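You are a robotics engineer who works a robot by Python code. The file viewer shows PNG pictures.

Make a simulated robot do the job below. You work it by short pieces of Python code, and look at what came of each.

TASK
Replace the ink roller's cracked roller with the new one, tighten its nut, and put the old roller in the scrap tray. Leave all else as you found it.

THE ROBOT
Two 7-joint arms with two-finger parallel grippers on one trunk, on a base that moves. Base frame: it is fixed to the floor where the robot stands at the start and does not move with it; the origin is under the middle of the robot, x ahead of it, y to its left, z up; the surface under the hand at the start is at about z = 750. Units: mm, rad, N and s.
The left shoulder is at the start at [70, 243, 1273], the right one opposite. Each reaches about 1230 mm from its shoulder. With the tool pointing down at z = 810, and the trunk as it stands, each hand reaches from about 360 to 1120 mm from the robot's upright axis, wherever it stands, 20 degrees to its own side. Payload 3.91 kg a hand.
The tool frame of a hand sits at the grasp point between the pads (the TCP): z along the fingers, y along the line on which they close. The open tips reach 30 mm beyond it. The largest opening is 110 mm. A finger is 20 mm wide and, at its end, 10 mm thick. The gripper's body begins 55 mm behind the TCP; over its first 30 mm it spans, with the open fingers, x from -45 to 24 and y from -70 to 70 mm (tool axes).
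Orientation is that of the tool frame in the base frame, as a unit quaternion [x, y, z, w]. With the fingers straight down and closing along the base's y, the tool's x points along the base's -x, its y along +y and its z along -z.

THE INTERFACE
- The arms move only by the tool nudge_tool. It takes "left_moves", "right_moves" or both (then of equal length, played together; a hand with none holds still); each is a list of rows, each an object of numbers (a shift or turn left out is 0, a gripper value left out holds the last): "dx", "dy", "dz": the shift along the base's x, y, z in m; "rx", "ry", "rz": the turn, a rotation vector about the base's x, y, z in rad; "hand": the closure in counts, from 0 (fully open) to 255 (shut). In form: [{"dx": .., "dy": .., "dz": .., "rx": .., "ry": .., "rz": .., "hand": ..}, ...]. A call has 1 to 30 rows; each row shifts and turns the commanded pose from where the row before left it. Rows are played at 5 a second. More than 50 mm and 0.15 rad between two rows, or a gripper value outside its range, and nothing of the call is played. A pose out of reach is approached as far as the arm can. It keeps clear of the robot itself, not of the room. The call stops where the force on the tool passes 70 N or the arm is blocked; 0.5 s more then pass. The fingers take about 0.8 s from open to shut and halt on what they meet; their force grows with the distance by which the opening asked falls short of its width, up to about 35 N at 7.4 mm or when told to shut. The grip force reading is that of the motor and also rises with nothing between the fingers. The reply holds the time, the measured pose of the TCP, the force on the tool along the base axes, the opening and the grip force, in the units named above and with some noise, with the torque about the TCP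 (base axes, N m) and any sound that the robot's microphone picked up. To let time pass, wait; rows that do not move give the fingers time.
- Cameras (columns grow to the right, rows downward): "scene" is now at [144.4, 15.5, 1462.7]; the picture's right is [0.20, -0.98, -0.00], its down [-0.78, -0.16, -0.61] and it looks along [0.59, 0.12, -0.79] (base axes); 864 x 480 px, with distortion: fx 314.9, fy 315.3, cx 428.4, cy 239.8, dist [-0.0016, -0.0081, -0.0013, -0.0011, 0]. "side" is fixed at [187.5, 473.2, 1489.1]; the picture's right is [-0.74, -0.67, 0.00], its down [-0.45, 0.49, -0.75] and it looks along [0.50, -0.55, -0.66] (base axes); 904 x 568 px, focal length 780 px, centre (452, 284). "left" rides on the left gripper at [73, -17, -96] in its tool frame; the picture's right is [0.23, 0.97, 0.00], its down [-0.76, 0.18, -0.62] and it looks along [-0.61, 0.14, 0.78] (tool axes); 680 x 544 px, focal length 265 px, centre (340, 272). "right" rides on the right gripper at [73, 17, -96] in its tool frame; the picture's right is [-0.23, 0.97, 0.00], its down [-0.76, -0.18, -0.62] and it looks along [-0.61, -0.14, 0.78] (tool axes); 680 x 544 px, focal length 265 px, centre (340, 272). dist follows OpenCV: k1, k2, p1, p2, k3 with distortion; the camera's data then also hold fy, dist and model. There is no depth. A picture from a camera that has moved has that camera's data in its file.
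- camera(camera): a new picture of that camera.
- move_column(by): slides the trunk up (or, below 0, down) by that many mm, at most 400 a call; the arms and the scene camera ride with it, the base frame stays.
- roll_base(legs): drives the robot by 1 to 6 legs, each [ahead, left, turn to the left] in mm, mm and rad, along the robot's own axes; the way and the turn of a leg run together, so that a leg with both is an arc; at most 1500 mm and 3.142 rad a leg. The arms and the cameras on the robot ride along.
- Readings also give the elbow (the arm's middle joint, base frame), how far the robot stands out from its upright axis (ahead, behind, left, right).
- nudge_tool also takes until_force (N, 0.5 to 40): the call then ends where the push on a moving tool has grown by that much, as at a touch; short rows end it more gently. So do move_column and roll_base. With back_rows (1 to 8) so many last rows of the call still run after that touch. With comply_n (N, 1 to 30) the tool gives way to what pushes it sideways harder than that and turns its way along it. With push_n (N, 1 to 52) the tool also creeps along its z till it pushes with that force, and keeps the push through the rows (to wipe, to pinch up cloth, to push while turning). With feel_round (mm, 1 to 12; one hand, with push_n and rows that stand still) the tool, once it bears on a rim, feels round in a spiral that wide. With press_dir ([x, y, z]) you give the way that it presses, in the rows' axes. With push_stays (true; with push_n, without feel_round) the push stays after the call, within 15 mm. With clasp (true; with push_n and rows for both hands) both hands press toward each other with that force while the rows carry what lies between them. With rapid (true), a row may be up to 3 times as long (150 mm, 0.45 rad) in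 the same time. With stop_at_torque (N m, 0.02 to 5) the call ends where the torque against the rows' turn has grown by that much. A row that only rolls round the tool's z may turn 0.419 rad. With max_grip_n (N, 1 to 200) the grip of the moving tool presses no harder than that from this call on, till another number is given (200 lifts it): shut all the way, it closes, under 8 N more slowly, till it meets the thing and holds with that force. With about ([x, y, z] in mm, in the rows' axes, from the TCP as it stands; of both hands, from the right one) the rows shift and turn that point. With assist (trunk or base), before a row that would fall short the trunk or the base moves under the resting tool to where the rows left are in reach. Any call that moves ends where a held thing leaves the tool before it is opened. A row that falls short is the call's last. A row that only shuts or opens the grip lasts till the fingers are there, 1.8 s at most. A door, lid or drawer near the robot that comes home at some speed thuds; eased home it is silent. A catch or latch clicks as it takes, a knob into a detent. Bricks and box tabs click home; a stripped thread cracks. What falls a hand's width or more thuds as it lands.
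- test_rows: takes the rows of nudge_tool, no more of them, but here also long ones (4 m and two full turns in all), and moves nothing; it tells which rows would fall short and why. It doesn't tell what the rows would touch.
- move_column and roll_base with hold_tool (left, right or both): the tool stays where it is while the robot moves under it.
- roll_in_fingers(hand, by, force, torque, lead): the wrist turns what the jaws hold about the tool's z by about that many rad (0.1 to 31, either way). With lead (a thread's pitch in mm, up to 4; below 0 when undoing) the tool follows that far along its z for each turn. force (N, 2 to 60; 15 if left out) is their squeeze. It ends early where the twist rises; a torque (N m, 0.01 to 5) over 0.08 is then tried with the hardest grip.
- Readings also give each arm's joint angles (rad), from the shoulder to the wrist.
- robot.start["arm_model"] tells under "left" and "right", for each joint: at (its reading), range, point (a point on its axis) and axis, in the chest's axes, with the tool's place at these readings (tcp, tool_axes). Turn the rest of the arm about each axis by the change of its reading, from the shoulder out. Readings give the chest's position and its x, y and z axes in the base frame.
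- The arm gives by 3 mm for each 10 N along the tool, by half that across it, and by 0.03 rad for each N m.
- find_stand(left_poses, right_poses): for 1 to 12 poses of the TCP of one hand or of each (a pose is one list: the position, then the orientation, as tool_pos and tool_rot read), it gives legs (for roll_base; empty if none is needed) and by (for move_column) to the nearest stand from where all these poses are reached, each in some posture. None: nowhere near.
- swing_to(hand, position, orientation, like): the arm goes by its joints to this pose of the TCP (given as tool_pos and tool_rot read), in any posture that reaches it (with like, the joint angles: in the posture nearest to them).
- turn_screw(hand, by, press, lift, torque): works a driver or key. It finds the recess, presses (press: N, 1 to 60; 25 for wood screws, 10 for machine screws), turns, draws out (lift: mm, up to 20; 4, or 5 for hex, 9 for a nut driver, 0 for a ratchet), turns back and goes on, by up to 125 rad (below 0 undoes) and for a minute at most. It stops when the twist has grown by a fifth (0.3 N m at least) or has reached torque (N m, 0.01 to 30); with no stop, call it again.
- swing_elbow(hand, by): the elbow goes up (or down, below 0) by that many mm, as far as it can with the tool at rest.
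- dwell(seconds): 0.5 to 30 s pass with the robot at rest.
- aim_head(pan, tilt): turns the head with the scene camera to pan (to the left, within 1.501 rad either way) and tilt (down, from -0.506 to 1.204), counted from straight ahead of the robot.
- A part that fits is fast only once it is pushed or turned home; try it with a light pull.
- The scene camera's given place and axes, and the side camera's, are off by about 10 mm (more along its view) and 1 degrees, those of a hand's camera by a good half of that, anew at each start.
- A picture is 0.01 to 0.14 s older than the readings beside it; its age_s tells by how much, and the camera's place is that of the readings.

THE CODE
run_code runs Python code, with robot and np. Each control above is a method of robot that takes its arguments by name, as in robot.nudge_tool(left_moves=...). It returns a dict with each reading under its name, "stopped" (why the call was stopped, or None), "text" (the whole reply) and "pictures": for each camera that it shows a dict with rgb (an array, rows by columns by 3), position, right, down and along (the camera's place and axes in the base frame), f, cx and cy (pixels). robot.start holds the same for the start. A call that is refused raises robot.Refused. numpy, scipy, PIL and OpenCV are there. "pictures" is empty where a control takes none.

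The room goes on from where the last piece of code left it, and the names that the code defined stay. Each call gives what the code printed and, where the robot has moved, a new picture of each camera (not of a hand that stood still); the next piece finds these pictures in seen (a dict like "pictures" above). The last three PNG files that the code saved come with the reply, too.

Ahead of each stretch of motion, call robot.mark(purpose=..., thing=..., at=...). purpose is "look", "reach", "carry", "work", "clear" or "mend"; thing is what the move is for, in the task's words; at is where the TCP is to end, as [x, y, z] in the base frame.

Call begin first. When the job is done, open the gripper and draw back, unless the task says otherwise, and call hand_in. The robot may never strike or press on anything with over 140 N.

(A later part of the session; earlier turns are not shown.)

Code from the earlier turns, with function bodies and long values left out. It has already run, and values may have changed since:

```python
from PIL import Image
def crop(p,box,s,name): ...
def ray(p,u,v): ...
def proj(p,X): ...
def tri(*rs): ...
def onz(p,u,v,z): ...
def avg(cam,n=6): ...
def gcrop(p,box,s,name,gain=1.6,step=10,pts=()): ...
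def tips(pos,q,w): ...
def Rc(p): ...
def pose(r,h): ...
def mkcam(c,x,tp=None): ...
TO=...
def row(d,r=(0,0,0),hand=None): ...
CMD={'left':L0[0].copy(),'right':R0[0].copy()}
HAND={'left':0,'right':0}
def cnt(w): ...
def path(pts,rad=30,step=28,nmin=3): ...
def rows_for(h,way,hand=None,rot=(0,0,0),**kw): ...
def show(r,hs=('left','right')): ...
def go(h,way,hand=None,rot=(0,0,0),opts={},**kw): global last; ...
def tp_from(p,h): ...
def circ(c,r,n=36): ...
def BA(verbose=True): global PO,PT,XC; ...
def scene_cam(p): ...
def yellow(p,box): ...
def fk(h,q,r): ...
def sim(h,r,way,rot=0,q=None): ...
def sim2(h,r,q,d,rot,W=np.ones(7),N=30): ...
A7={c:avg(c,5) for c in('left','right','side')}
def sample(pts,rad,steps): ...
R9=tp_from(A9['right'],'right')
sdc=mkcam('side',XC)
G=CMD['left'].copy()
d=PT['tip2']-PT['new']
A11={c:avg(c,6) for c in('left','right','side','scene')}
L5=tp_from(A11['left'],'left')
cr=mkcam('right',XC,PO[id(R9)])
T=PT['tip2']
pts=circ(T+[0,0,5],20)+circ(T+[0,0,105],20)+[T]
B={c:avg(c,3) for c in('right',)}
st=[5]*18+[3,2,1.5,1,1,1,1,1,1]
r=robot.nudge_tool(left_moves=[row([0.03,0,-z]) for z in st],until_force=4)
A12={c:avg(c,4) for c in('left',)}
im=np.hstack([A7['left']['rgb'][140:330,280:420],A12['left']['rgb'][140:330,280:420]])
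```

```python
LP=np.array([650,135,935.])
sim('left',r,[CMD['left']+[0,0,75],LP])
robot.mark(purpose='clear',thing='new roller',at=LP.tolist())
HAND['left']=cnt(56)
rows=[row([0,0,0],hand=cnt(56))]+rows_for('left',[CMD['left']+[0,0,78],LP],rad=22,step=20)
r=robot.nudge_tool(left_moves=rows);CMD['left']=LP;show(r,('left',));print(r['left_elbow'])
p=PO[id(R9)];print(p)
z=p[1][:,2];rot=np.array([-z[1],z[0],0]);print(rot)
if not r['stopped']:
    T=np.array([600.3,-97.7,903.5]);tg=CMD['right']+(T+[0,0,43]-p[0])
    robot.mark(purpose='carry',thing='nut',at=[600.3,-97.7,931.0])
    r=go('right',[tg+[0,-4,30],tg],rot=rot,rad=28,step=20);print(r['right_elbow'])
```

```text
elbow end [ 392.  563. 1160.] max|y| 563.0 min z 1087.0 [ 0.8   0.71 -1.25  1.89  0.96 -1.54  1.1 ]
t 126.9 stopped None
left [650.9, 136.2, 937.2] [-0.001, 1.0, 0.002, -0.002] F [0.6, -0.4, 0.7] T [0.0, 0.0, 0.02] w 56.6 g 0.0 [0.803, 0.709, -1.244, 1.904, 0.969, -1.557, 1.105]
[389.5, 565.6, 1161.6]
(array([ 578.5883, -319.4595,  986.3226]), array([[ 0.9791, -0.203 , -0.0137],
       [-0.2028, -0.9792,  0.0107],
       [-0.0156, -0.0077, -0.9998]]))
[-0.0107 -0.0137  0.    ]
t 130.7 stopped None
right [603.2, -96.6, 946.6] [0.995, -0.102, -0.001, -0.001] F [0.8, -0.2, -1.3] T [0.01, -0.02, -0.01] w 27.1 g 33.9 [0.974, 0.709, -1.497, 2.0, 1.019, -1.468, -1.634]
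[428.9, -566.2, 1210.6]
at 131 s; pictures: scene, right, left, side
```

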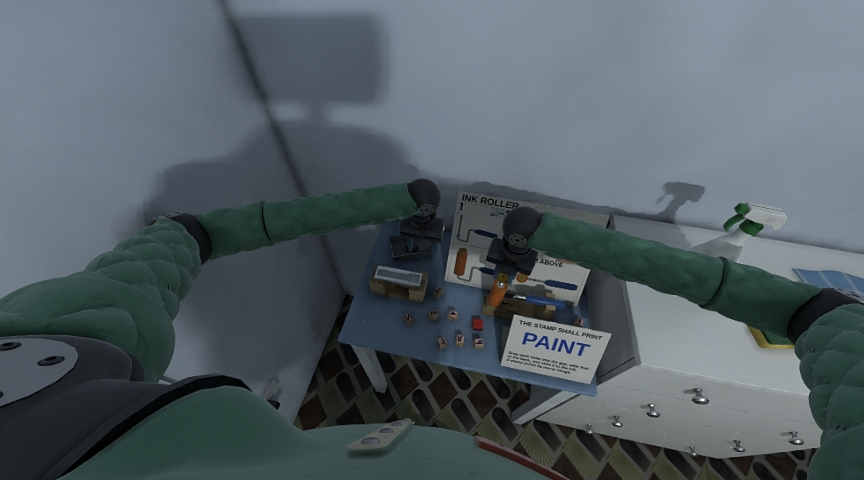

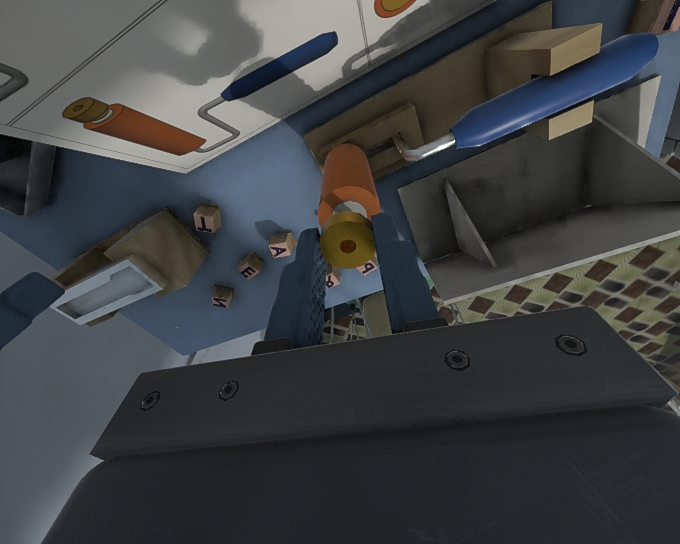

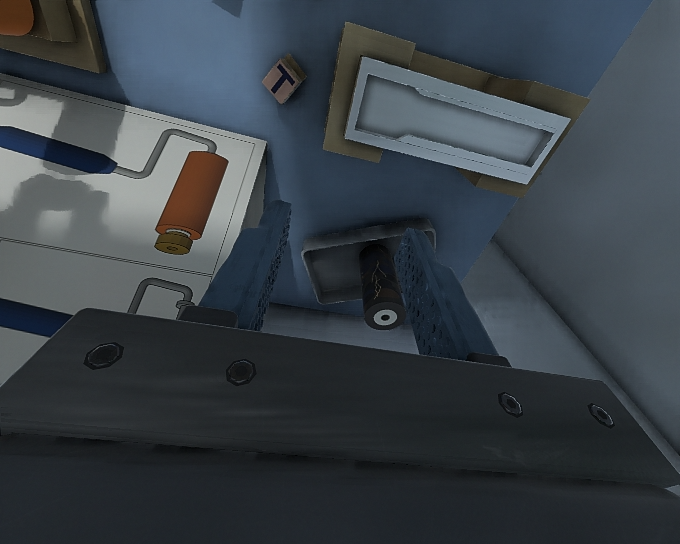

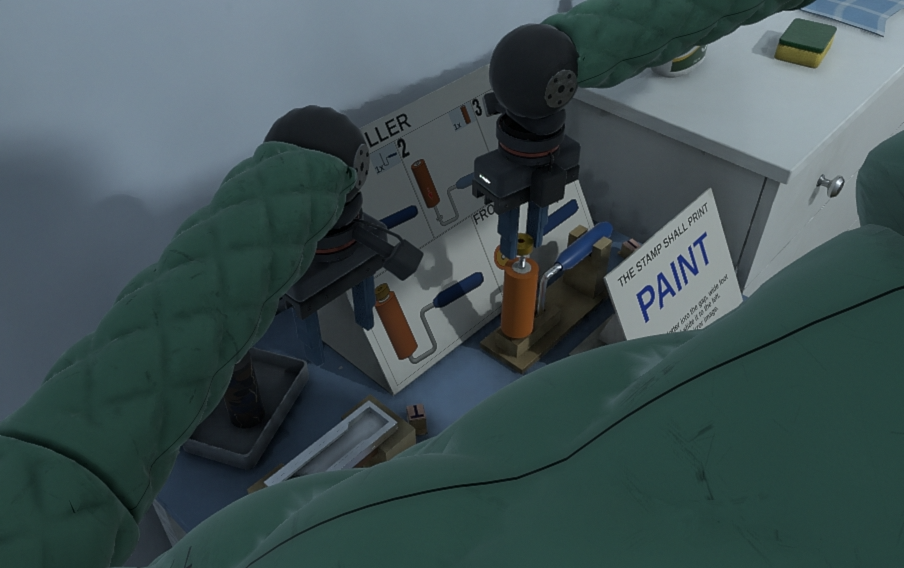

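```python
print(r['text'][-520:])
A13={c:avg(c,6) for c in('right','side')}
R13=tp_from(A13['right'],'right');print(R13);c=mkcam('right',XC,R13)
top=np.array([600.1,-97.7,889.3])
pts=circ(top,19.5)+circ(top,11)+circ(top-[0,0,100],19.5)+list(PT.values())
gcrop(A13['right'],(270,110,430,280),6.5,'a.png',gain=1.6,pts=[proj(c,t) for t in pts])
gcrop(A13['side'],(490,215,560,295),12,'b.png',gain=1.6,pts=[proj(sdc,t) for t in [PT['tip2'],PT['tip2']+[0,0,22.5],top]])
gcrop(A13['right'],(160,0,680,220),3,'c.png',gain=1.6,pts=[proj(c,t) for t in list(PT.values())],step=20)
print({k:proj(c,v).round(1) for k,v in PT.items()})
```

```text
.02, -0.01]
right_gripper_width: 27.1
right_grip_force: 33.9
right_joint angles: [0.974, 0.709, -1.497, 2.0, 1.019, -1.468, -1.634]
right_elbow: [428.9, -566.2, 1210.6]
right joints allow a turn about the tool's z of: [5.236, -1.396]
trunk travel left (down, up): [-898.0, 42.0]
robot x, y, heading: [1.7, 0.6, 0.002]
stands out: [707.0, 270.0, 657.0, 647.0]
chest position: [12.6, -1.5, 1452.3]
chest axes: [[1.0, 0.0, -0.0088], [0.0, 1.0, -0.0001], [0.0088, 0.0001, 1.0]]
head pan, tilt: [0.201, 0.911]
stops so far: 1
(array([600.5847, -98.0493, 946.6427]), array([[ 0.9795, -0.2013,  0.0006],
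       [-0.2013, -0.9795,  0.0011],
       [ 0.0003, -0.0012, -1.    ]]))
{'nut': array([348.4, 226.7]), 'new': array([244.7, 236.7]), 'red': array([340.7, 232.2]), 'post1': array([546.2, 138.7]), 'post2': array([588.4, 121. ]), 'signTR': array([922.8, 160.1]), 'restc': array([333.4, 197.2]), 'I': array([669.5,  14.5]), 'spot': array([106.1,  94.6]), 'foot': array([-32.8, -94.1]), 'bTL': array([10181.9,  2397.1]), 'bTR': array([-16.4, 705.8]), 'bBL': array([184.4, 172.8]), 'bBR': array([668.7, -96.7]), 'sfoot': array([395.9, 189.2]), 'ysp': array([326.1, 229.2]), 'old': array([346.6, 214.8]), 'tip': array([346.1, 224.2]), 'bsp': array([300.2, 232.2]), 'tip2': array([346.7, 226.5]), 'collar': array([344.3, 165.2])}
at 131 s; pictures: a.png, b.png, c.png
```

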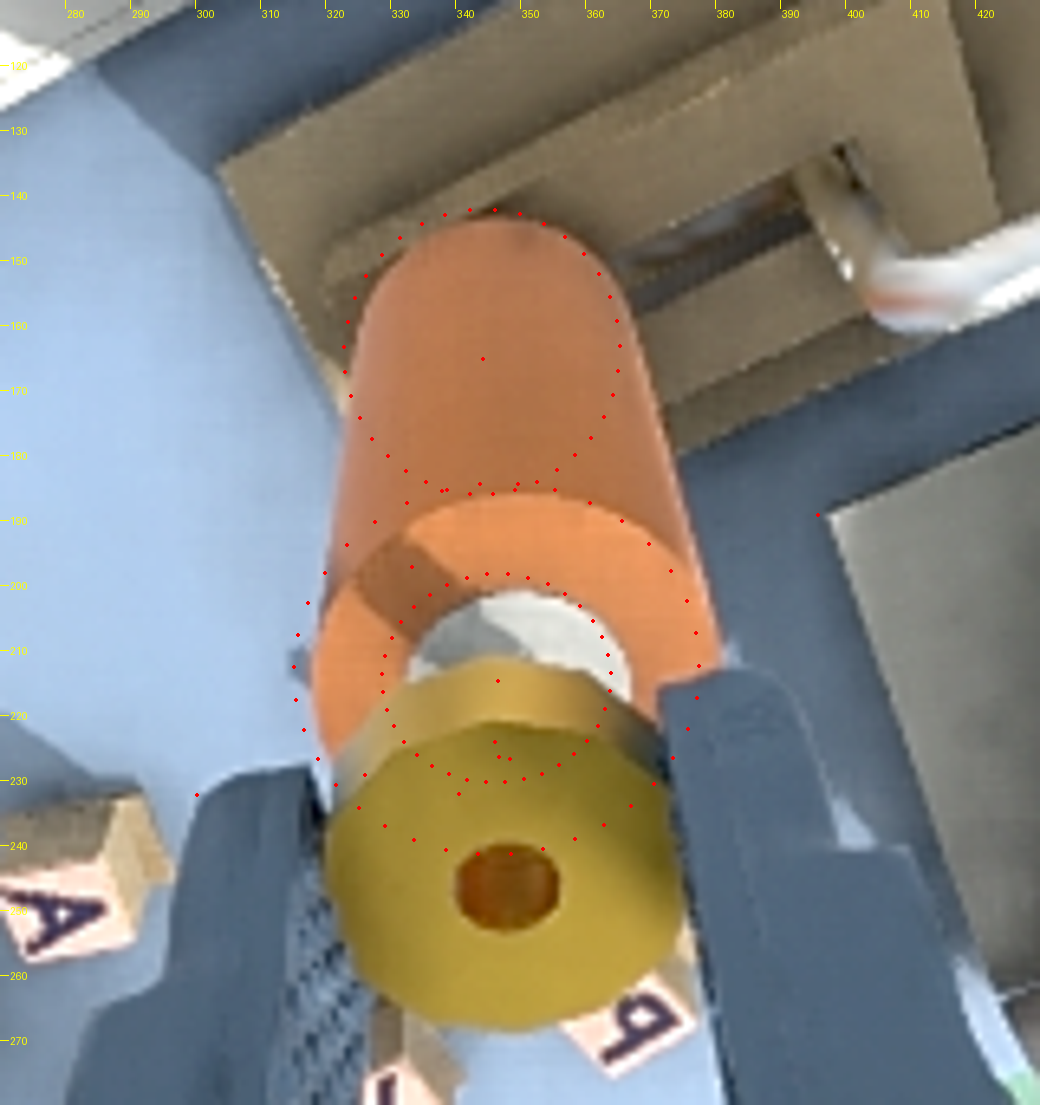

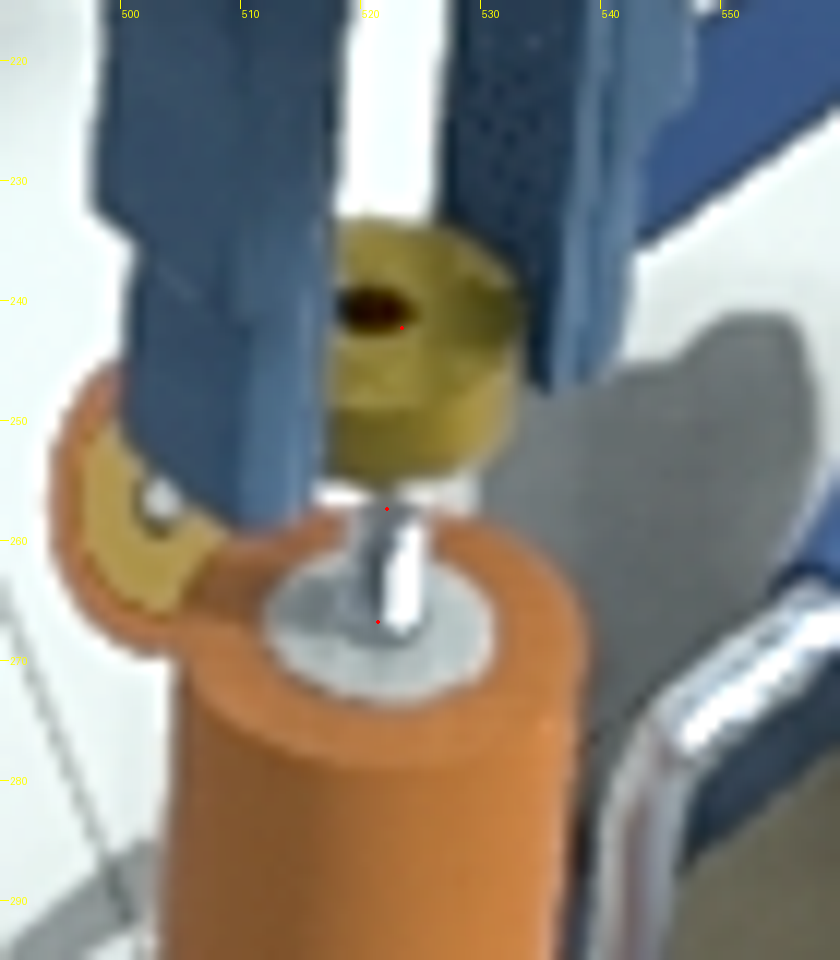

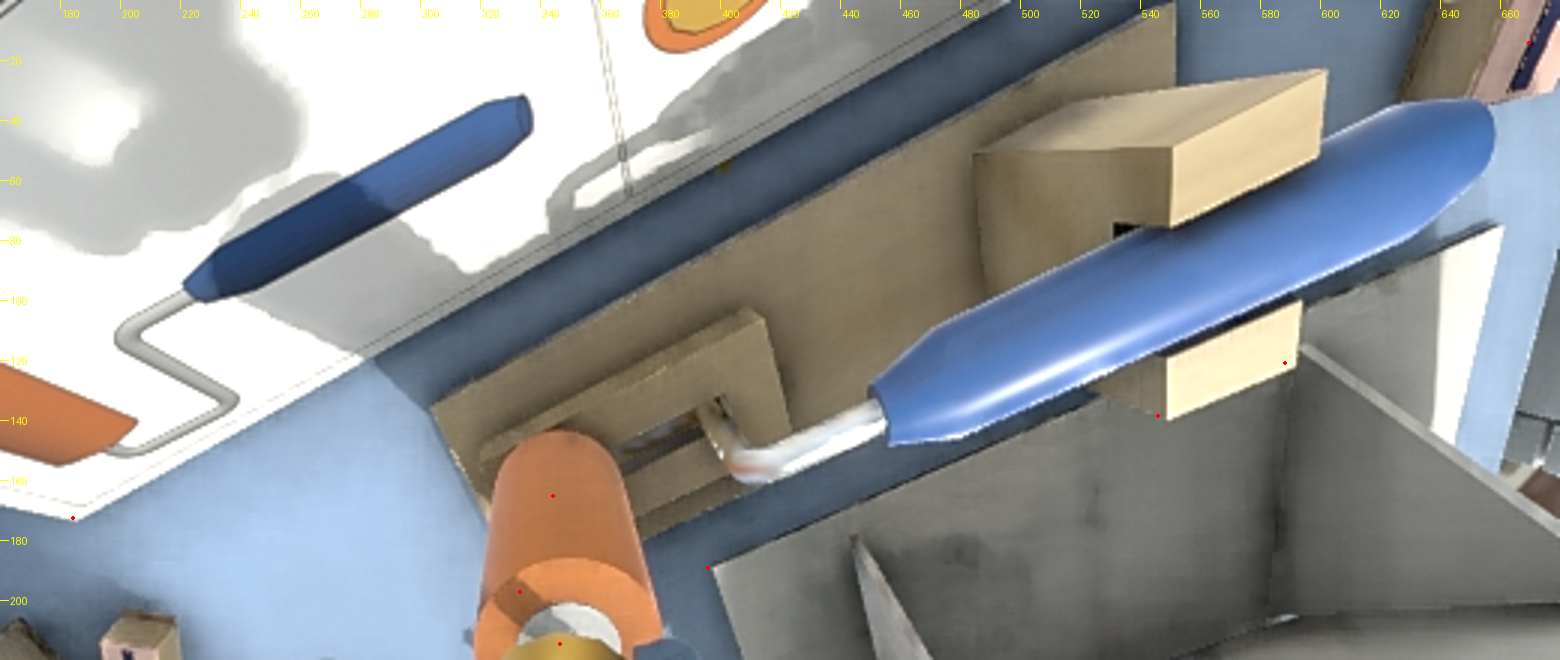

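```python
for k,uv in dict(sfoot=(397.3,189.4),post1=(549.3,139.8),post2=(592,122),bBL=(185.5,173.7)).items(): TO[k].append(('right',R13,uv))
TO['nut2']=[('right',R13,(348,246.5)),('side',None,(521.2,240.8))]
TO['top2']=[('right',R13,(349.8,216.7)),('side',None,(521.7,267.2))]
BA(False);sdc=mkcam('side',XC)
p=PO[id(R13)];print(p)
for k in('nut2','top2','tip2','collar'): print(k,PT[k].round(2),(PT[k]-p[0]).round(2))
print(onz(sdc,522.3,257.8,PT['tip2'][2]))
```

```text
rms 0.62 max 2.1 [29.92  0.96  0.89]
(array([601.6008, -97.0007, 945.7262]), array([[ 0.9794, -0.2018, -0.    ],
       [-0.2018, -0.9794,  0.0014],
       [-0.0003, -0.0014, -1.    ]]))
nut2 [602.96 -97.49 927.2 ] [  1.36  -0.49 -18.53]
top2 [599.48 -98.18 889.09] [ -2.12  -1.18 -56.63]
tip2 [600.05 -97.87 903.83] [ -1.55  -0.87 -41.9 ]
collar [600.   -98.03 789.4 ] [  -1.6    -1.03 -156.32]
[599.5 -97.5 903.8]
at 131 s; pictures: none, as the robot has not moved
```

```python
rows=[row([-1.7,-0.3,-1.5]),row([-1.3,-0.2,-1.5])]+[row([0,0,-z]) for z in(1.5,1.5,1.2,1.2,1.2,1.2,1.2,1.2,1.2,1,1,1,1)]
r=robot.nudge_tool(right_moves=rows,until_force=3);show(r,('right',))
A14={c:avg(c,5) for c in('right','side')}
R14=tp_from(A14['right'],'right');print(R14);c=mkcam('right',XC,R14)
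gcrop(A14['right'],(270,110,430,280),6.5,'a.png',gain=1.6,pts=[proj(c,t) for t in circ(top,19.5)])
gcrop(A14['side'],(490,215,560,295),12,'b.png',gain=1.6,pts=[proj(sdc,[599.7,-97.9,z]) for z in (905.7,910,915,920)])
```

```text
t 134.2 stopped stopped in row 15 (right hand): the force on the tool changed by as much as was asked; the commanded pose now lies on the row's line, as far along as the tool got
right [598.7, -100.0, 930.8] [0.995, -0.102, -0.003, -0.002] F [0.4, -0.8, -1.9] T [-0.01, 0.01, 0.02] w 27.1 g 33.7 [0.956, 0.709, -1.506, 1.99, 1.004, -1.449, -1.637]
(array([595.6608, -99.4727, 930.0068]), array([[ 0.979 , -0.204 , -0.0047],
       [-0.204 , -0.979 ,  0.0041],
       [-0.0055, -0.0031, -1.    ]]))
at 134 s; pictures: scene, right, side, a.png, b.png
```

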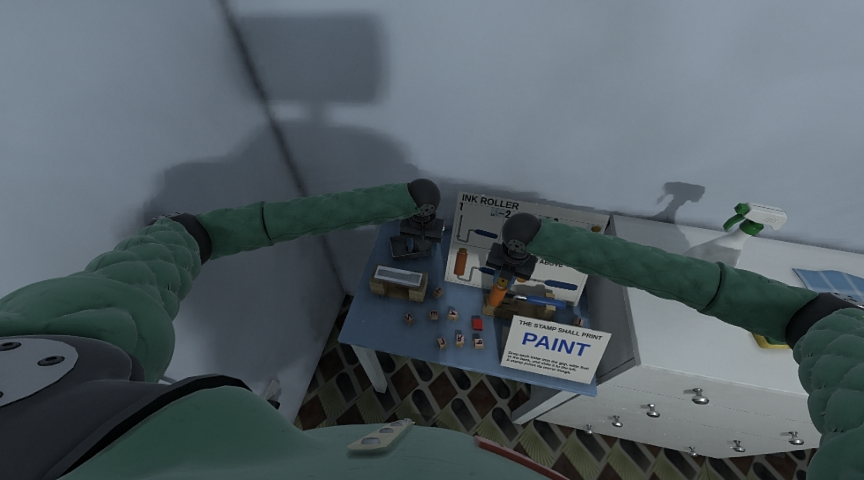

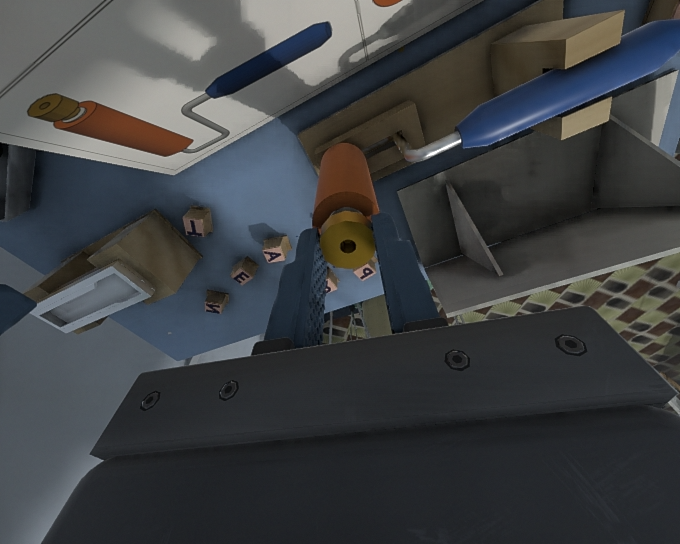

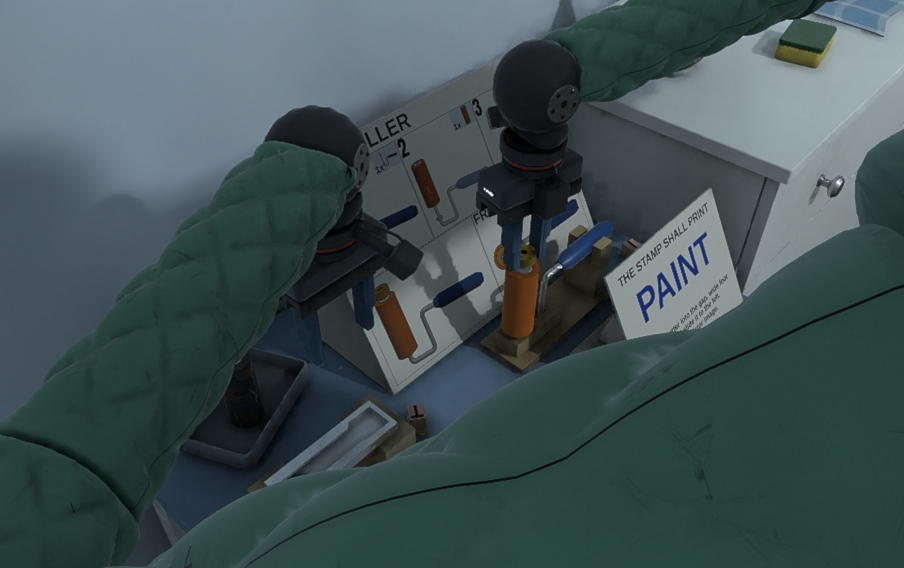

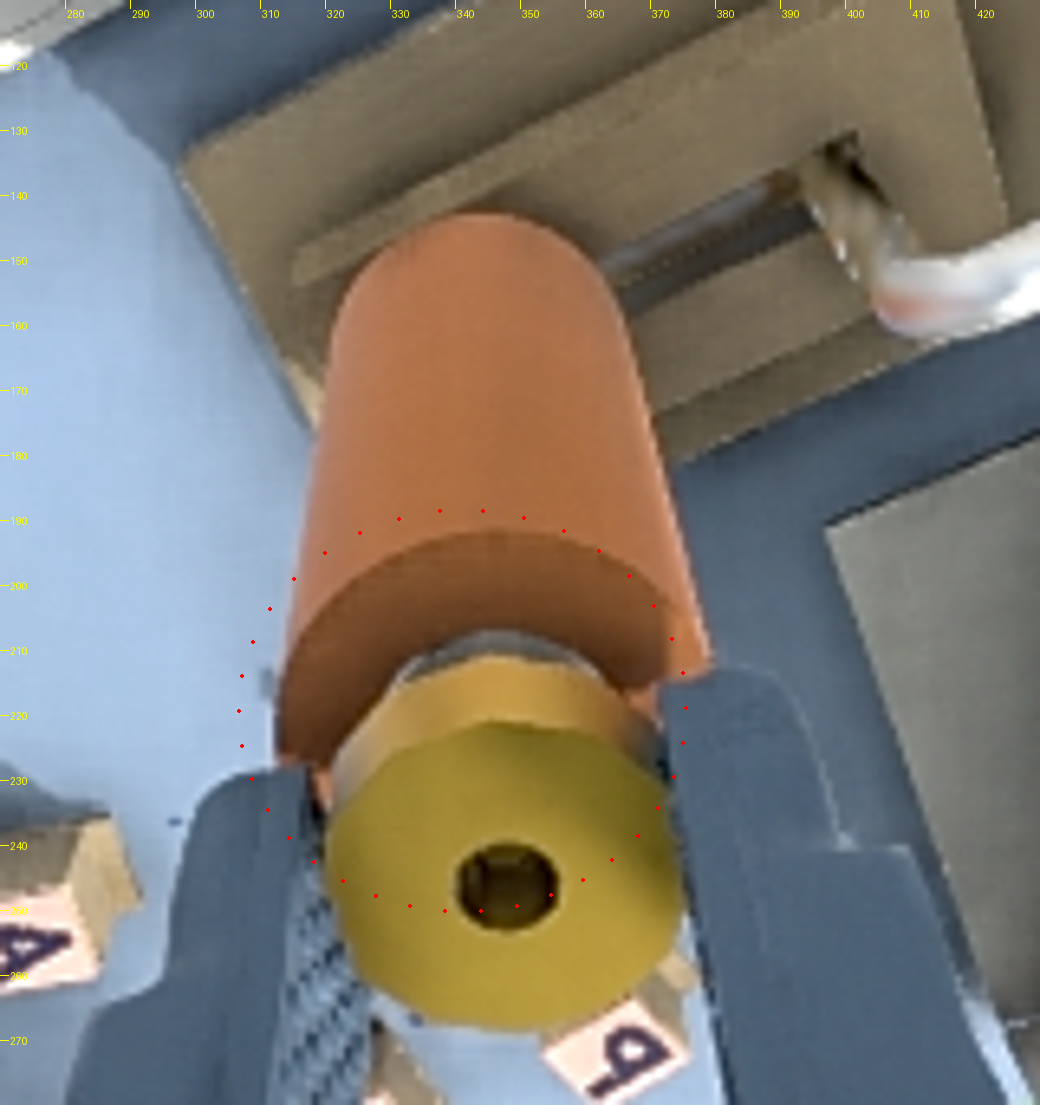

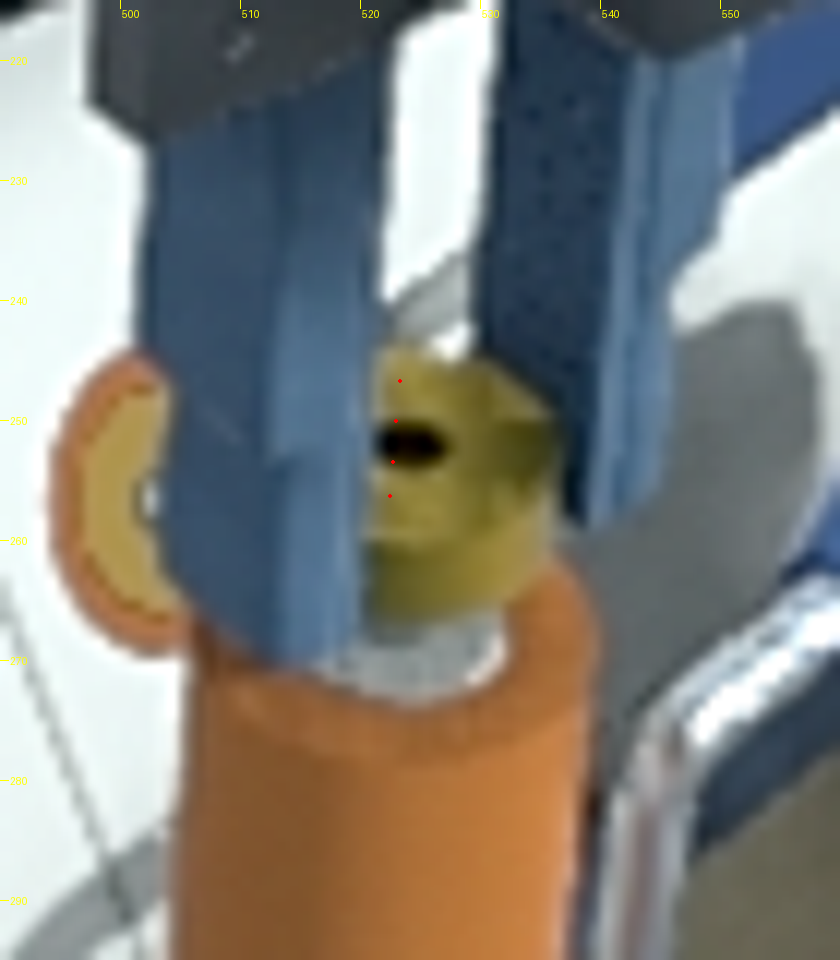

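```python
robot.mark(purpose='work',thing='nut',at=[600.2,-98.0,925.0])
an=[.15,.3]+[.38]*10+[.2]
rows=[row([0.45,0.15,0] if i<5 else [0,0,0],(0,0,-a)) for i,a in enumerate(an)]
try:
    r=robot.nudge_tool(right_moves=rows,push_n=3,stop_at_torque=0.12)
except robot.Refused as e:
    print(e)
    rows=[row([1.1,0.4,0],(0,0,-.12)),row([1.1,0.4,0],(0,0,-.14))]+[row([0,0,0],(0,0,-a)) for a in [.3]+[.38]*9+[.2]]
    r=robot.nudge_tool(right_moves=rows,push_n=3,stop_at_torque=0.12)
print(r['text'][r['text'].find('right_tool_pos'):])
A15={c:avg(c,5) for c in('right','side')}
R15=tp_from(A15['right'],'right');print(R15);c=mkcam('right',XC,R15)
gcrop(A15['right'],(270,110,430,280),6.5,'a.png',gain=1.6)
gcrop(A15['side'],(490,215,560,295),12,'b.png',gain=1.6,pts=[proj(sdc,[599.7,-97.9,z]) for z in (905.7,910,915,920)])
```

```text
right_tool_pos: [601.2, -96.2, 930.8]
right_tool_rot: [0.686, 0.727, -0.004, 0.003]
right_ft_force: [0.2, -0.8, 3.9]
right_wrist_torque: [-0.14, 0.0, 0.03]
right_gripper_width: 27.1
right_grip_force: 34.2
right_joint angles: [0.253, 0.332, -0.592, 1.979, 0.44, -1.974, 2.238]
right_elbow: [229.9, -401.5, 960.3]
right joints allow a turn about the tool's z of: [0.873, -5.934]
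trunk travel left (down, up): [-898.0, 42.0]
robot x, y, heading: [1.7, 0.6, 0.002]
stands out: [707.0, 270.0, 657.0, 488.0]
chest position: [10.4, 1.9, 1452.4]
chest axes: [[1.0, -0.0001, -0.0073], [0.0001, 1.0, -0.0012], [0.0073, 0.0012, 1.0]]
head pan, tilt: [0.201, 0.911]
stops so far: 1
(array([600.048 , -98.633 , 929.3207]), array([[-0.0545,  0.9985, -0.0018],
       [ 0.9985,  0.0545, -0.0073],
       [-0.0072, -0.0022, -1.    ]]))
at 138 s; pictures: scene, right, side, a.png, b.png
```

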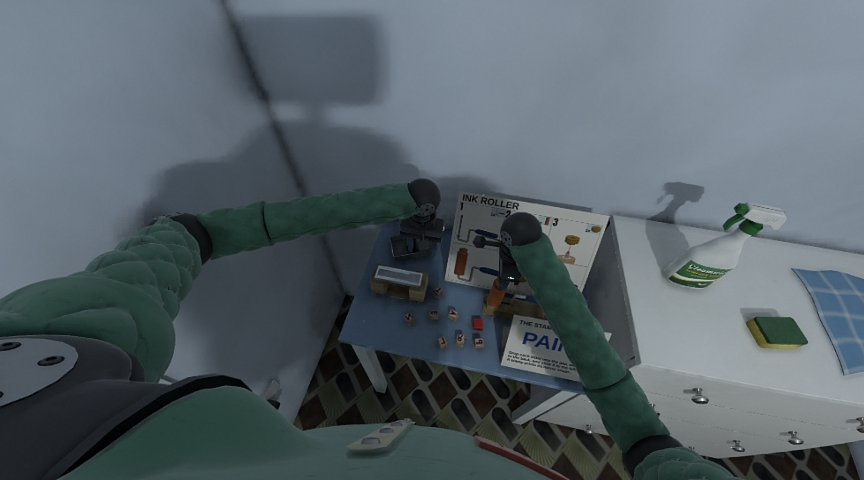

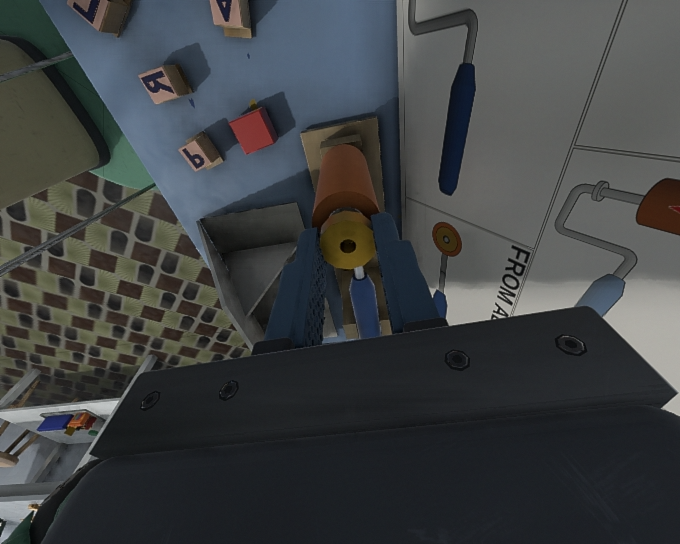

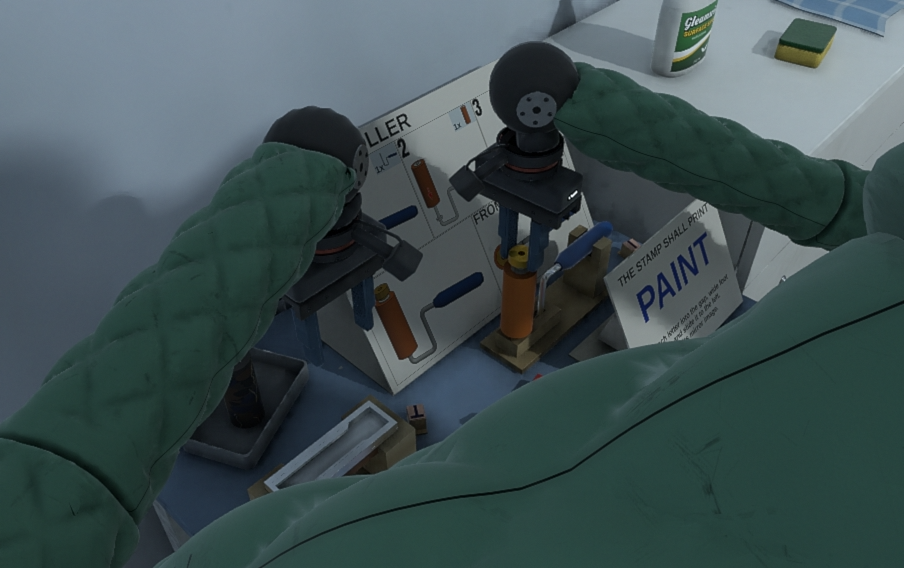

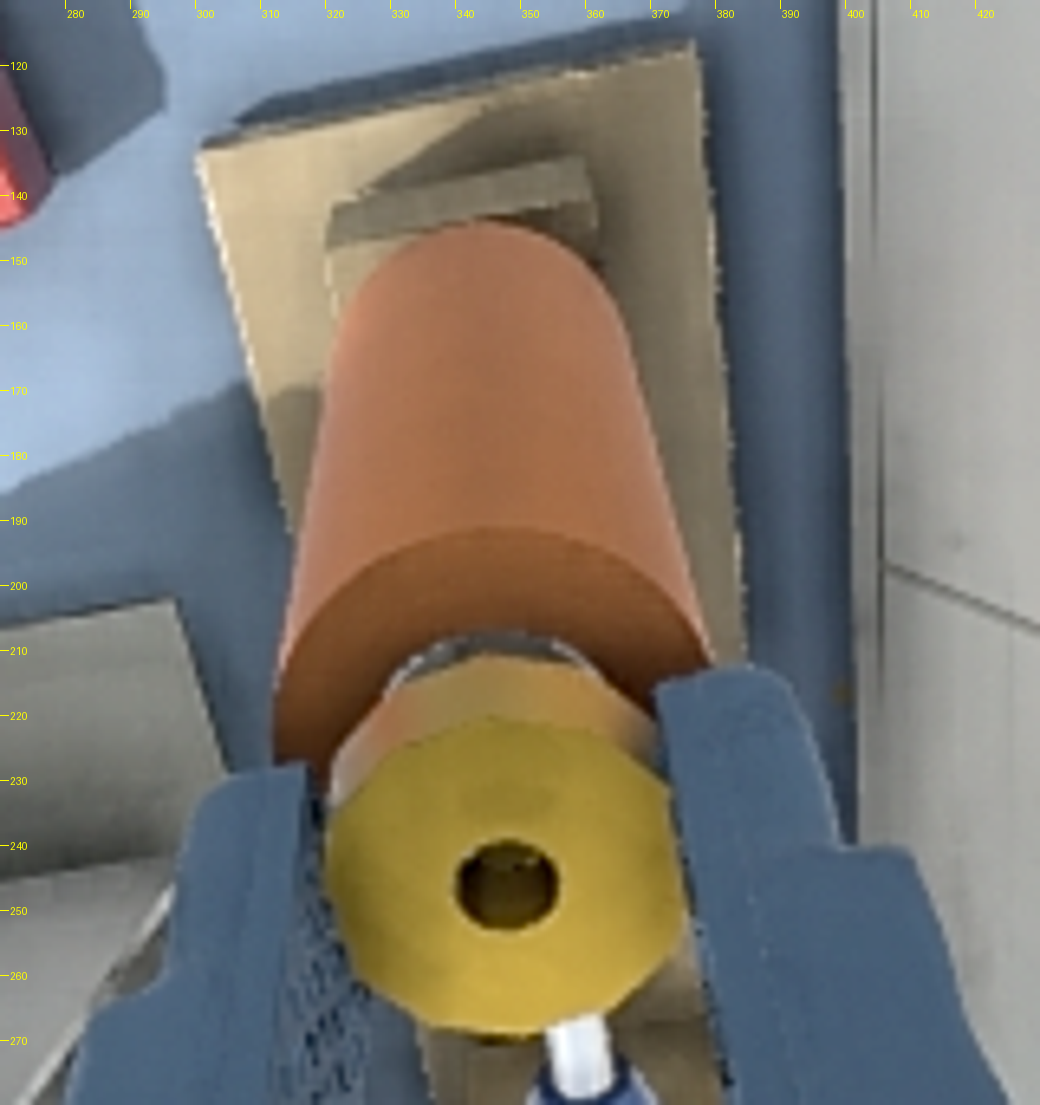

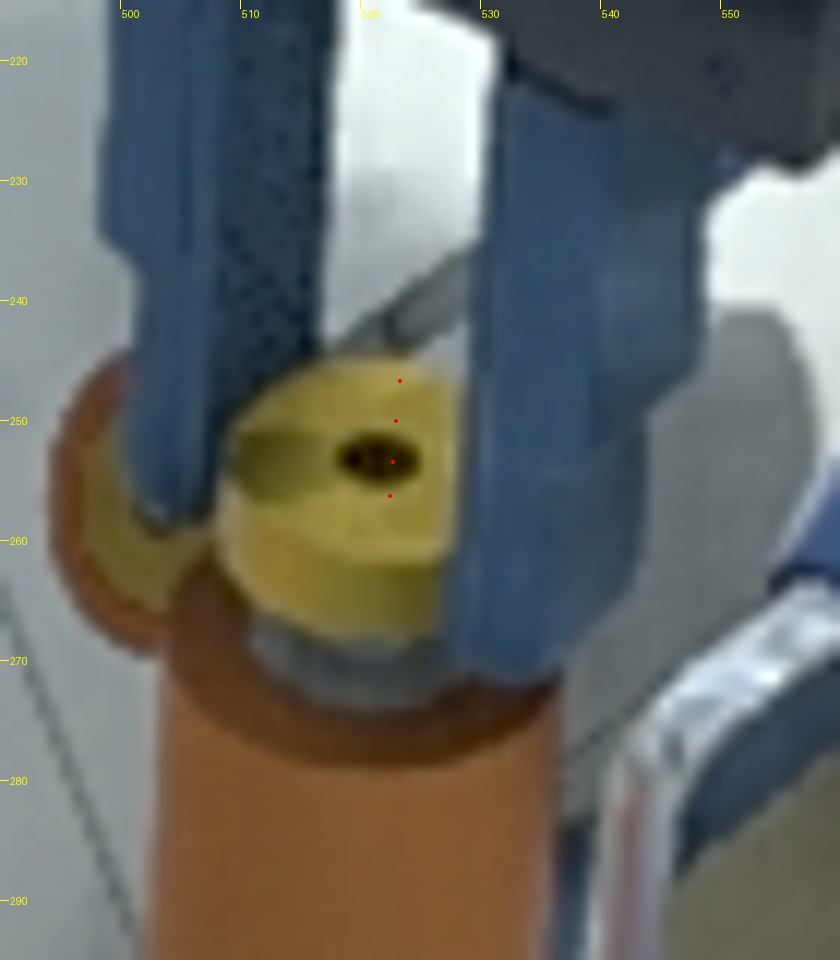

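```python
r=robot.roll_in_fingers(hand='right',by=27,force=15,lead=1.25)
print(r['text'][r['text'].find('right_tool_pos'):])
A16={c:avg(c,5) for c in('right','side')}
R16=tp_from(A16['right'],'right');print(R16)
gcrop(A16['right'],(270,180,440,310),7,'a.png',gain=1.4)
gcrop(A16['side'],(490,215,560,295),12,'b.png',gain=1.6,pts=[proj(sdc,[599.7,-97.9,z]) for z in (905.7,910,915,920)])
```

```text
right_tool_pos: [599.9, -98.4, 923.2]
right_tool_rot: [0.959, 0.282, 0.01, -0.003]
right_ft_force: [-0.6, 0.2, -0.1]
right_mean force: [-0.14, 0.71, 0.45]
right_wrist_torque: [0.0, 0.0, 0.03]
right_gripper_width: 43.2
right_grip_force: 0.1
right_joint angles: [0.127, 0.136, -0.387, 1.981, 0.194, -2.014, 3.032]
right_elbow: [173.8, -302.6, 921.3]
trunk travel left (down, up): [-899.0, 41.0]
robot x, y, heading: [1.7, 0.6, 0.002]
stands out: [707.0, 270.0, 657.0, 379.0]
chest position: [9.6, 0.8, 1453.1]
chest axes: [[1.0, -0.0001, -0.0074], [0.0, 1.0, -0.0015], [0.0074, 0.0015, 1.0]]
head pan, tilt: [0.201, 0.911]
stops so far: 1
fingers rolled: 10.751
strokes: 11
(array([ 599.1625, -101.296 ,  922.0379]), array([[ 0.8407,  0.5412,  0.0188],
       [ 0.5411, -0.8409,  0.0112],
       [ 0.0218,  0.0008, -0.9998]]))
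at 199 s; pictures: scene, right, side, a.png, b.png
```

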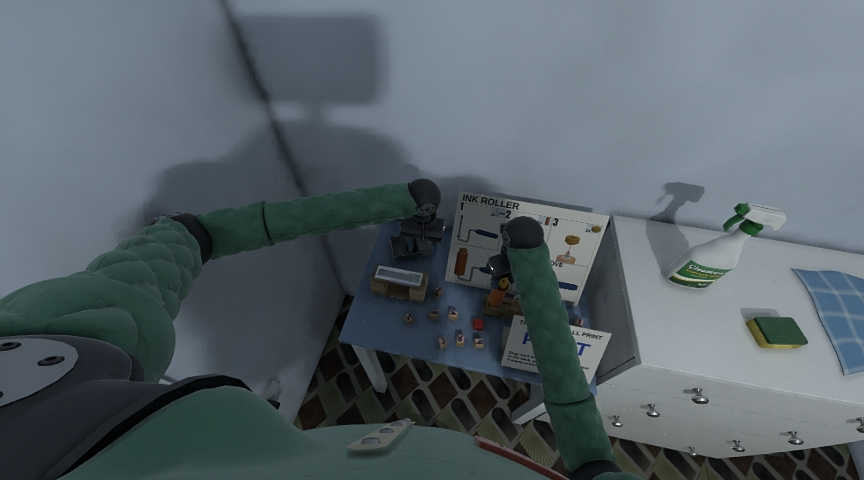

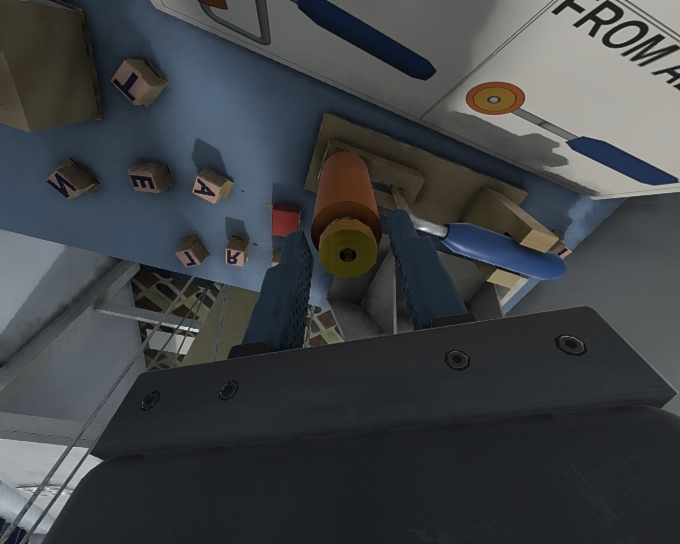

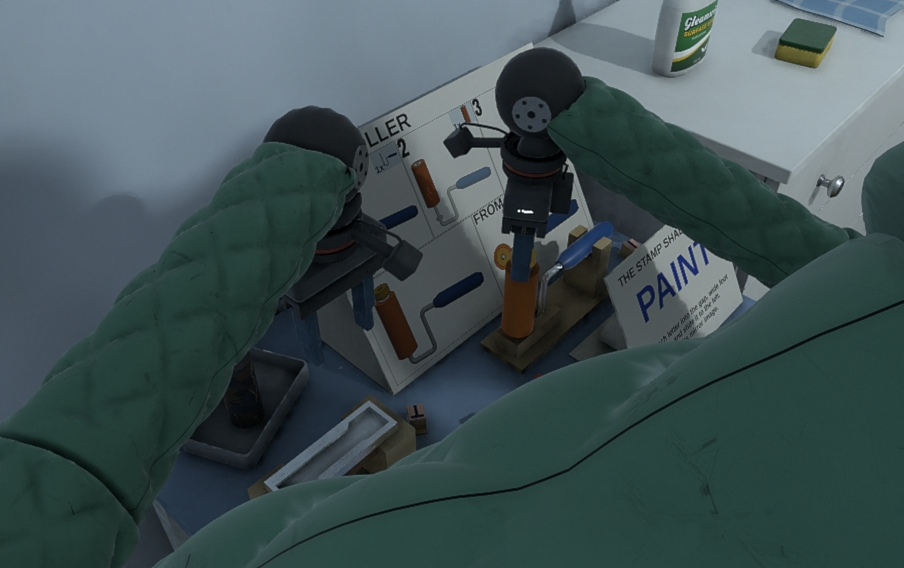

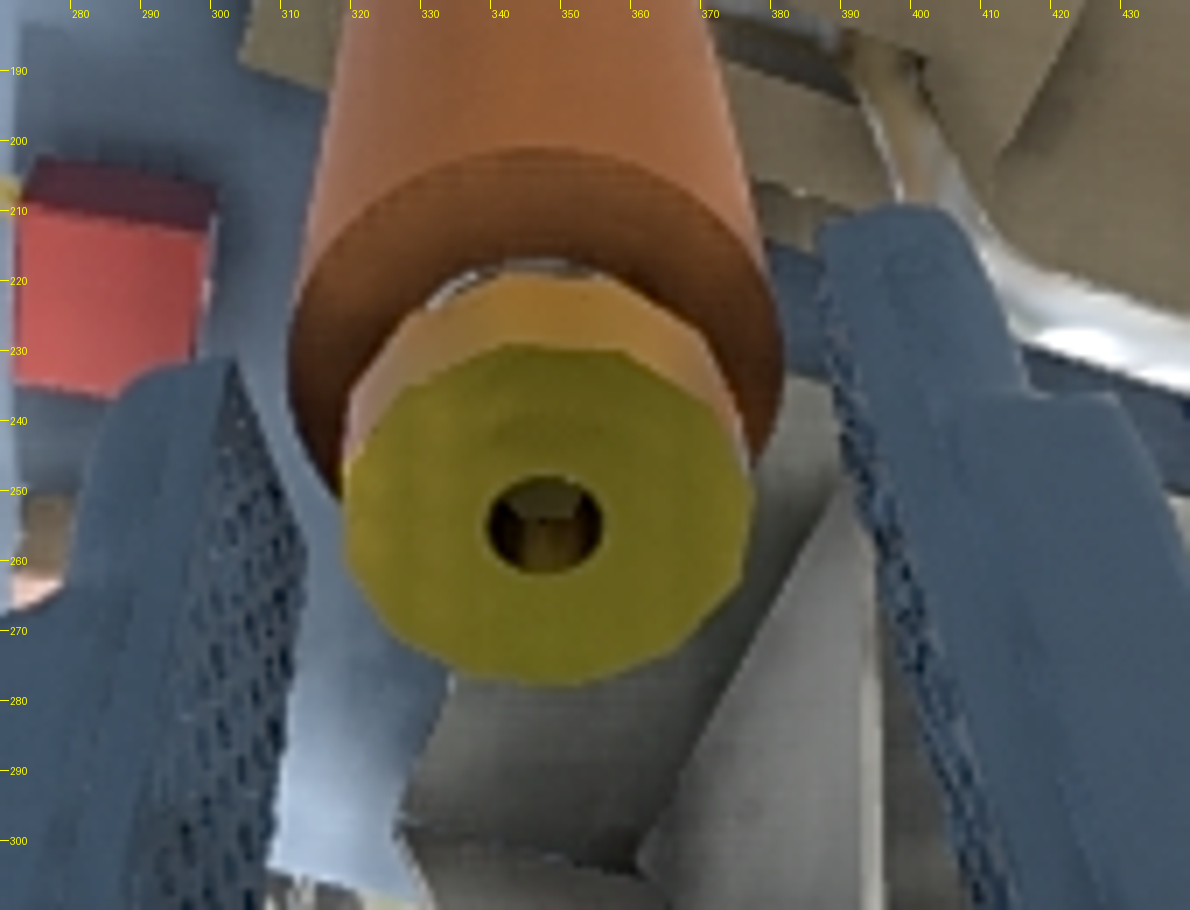

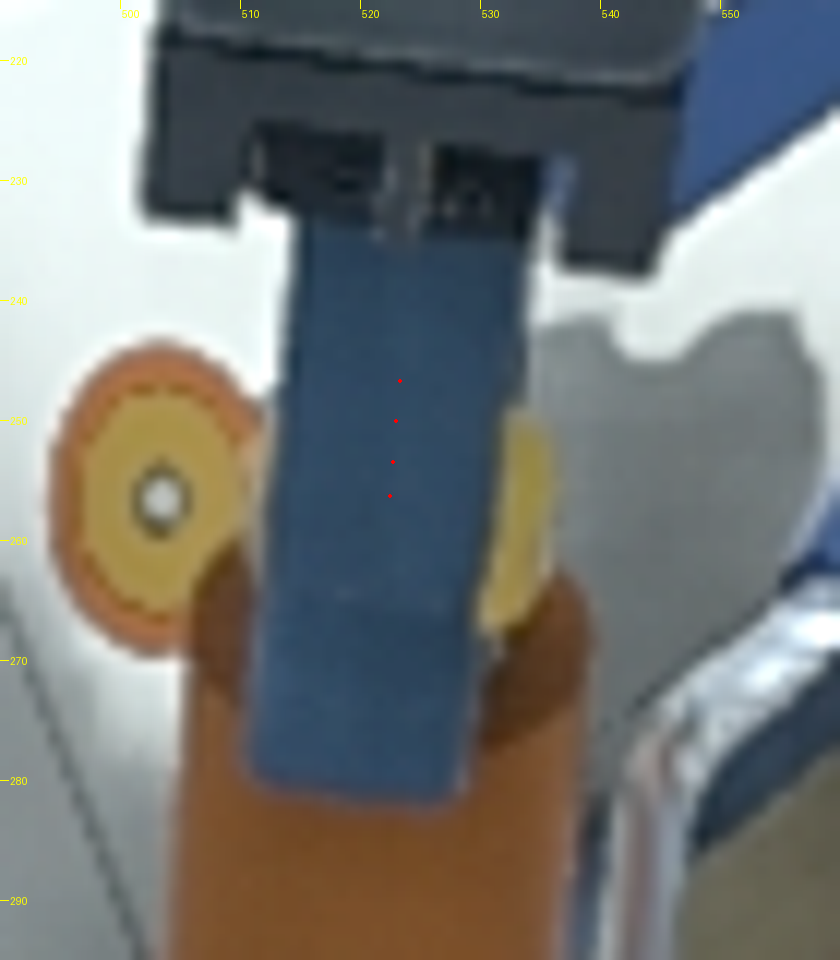

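```python
c=mkcam('right',XC,R16);q=onz(c,347.8,255,907.3);print('offset',q-R16[0])
z=R16[1][:,2];d=q-R16[0]
rows=[row([d[0],d[1],4],(-z[1],z[0],0.14))]+[row([0,0,0],(0,0,a)) for a in [.3]+[.4]*7+[.3,.15]]
print(robot.test_rows(right_moves=rows)['text'],sim2('right',r,r['right_joint angles'],[0,0,4],3.7))
assert abs(d[:2]).max()<3
r=robot.nudge_tool(right_moves=rows)
print(r['text'][r['text'].find('right_tool_pos'):])
A17={c:avg(c,5) for c in('right','side')}
R17=tp_from(A17['right'],'right');print(R17);c=mkcam('right',XC,R17)
gcrop(A17['right'],(270,180,440,310),7,'a.png',gain=1.4,pts=[proj(c,R17[0]+R17[1]@[0,0,z]) for z in(17,19,21)])
gcrop(A17['side'],(490,215,560,295),12,'b.png',gain=1.6,pts=[proj(sdc,[599.7,-97.9,z]) for z in (905.7,910,915,920)])
```

```text
offset [ -0.8625  -0.004  -14.7379]
every row is in reach [ 0.6942  0.6671 -1.1979  1.9769  0.8749 -1.6449  0.0465]
right_tool_pos: [597.2, -98.7, 926.8]
right_tool_rot: [-0.531, 0.848, -0.002, 0.0]
right_ft_force: [0.8, 0.0, 0.6]
right_wrist_torque: [-0.01, -0.02, -0.03]
right_gripper_width: 43.2
right_grip_force: 0.0
right_joint angles: [0.73, 0.67, -1.239, 1.984, 0.885, -1.604, 0.073]
right_elbow: [376.0, -550.5, 1129.1]
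right joints allow a turn about the tool's z of: [3.491, -3.316]
trunk travel left (down, up): [-899.0, 41.0]
robot x, y, heading: [1.7, 0.6, 0.002]
stands out: [707.0, 270.0, 657.0, 640.0]
chest position: [12.5, 0.1, 1453.6]
chest axes: [[1.0, 0.0, -0.0085], [0.0, 1.0, -0.0002], [0.0085, 0.0002, 1.0]]
head pan, tilt: [0.201, 0.911]
stops so far: 1
(array([597.5342, -97.1146, 926.5197]), array([[-0.438 , -0.899 ,  0.0026],
       [-0.899 ,  0.438 , -0.0059],
       [ 0.0042, -0.0049, -1.    ]]))
at 202 s; pictures: scene, right, side, a.png, b.png
```

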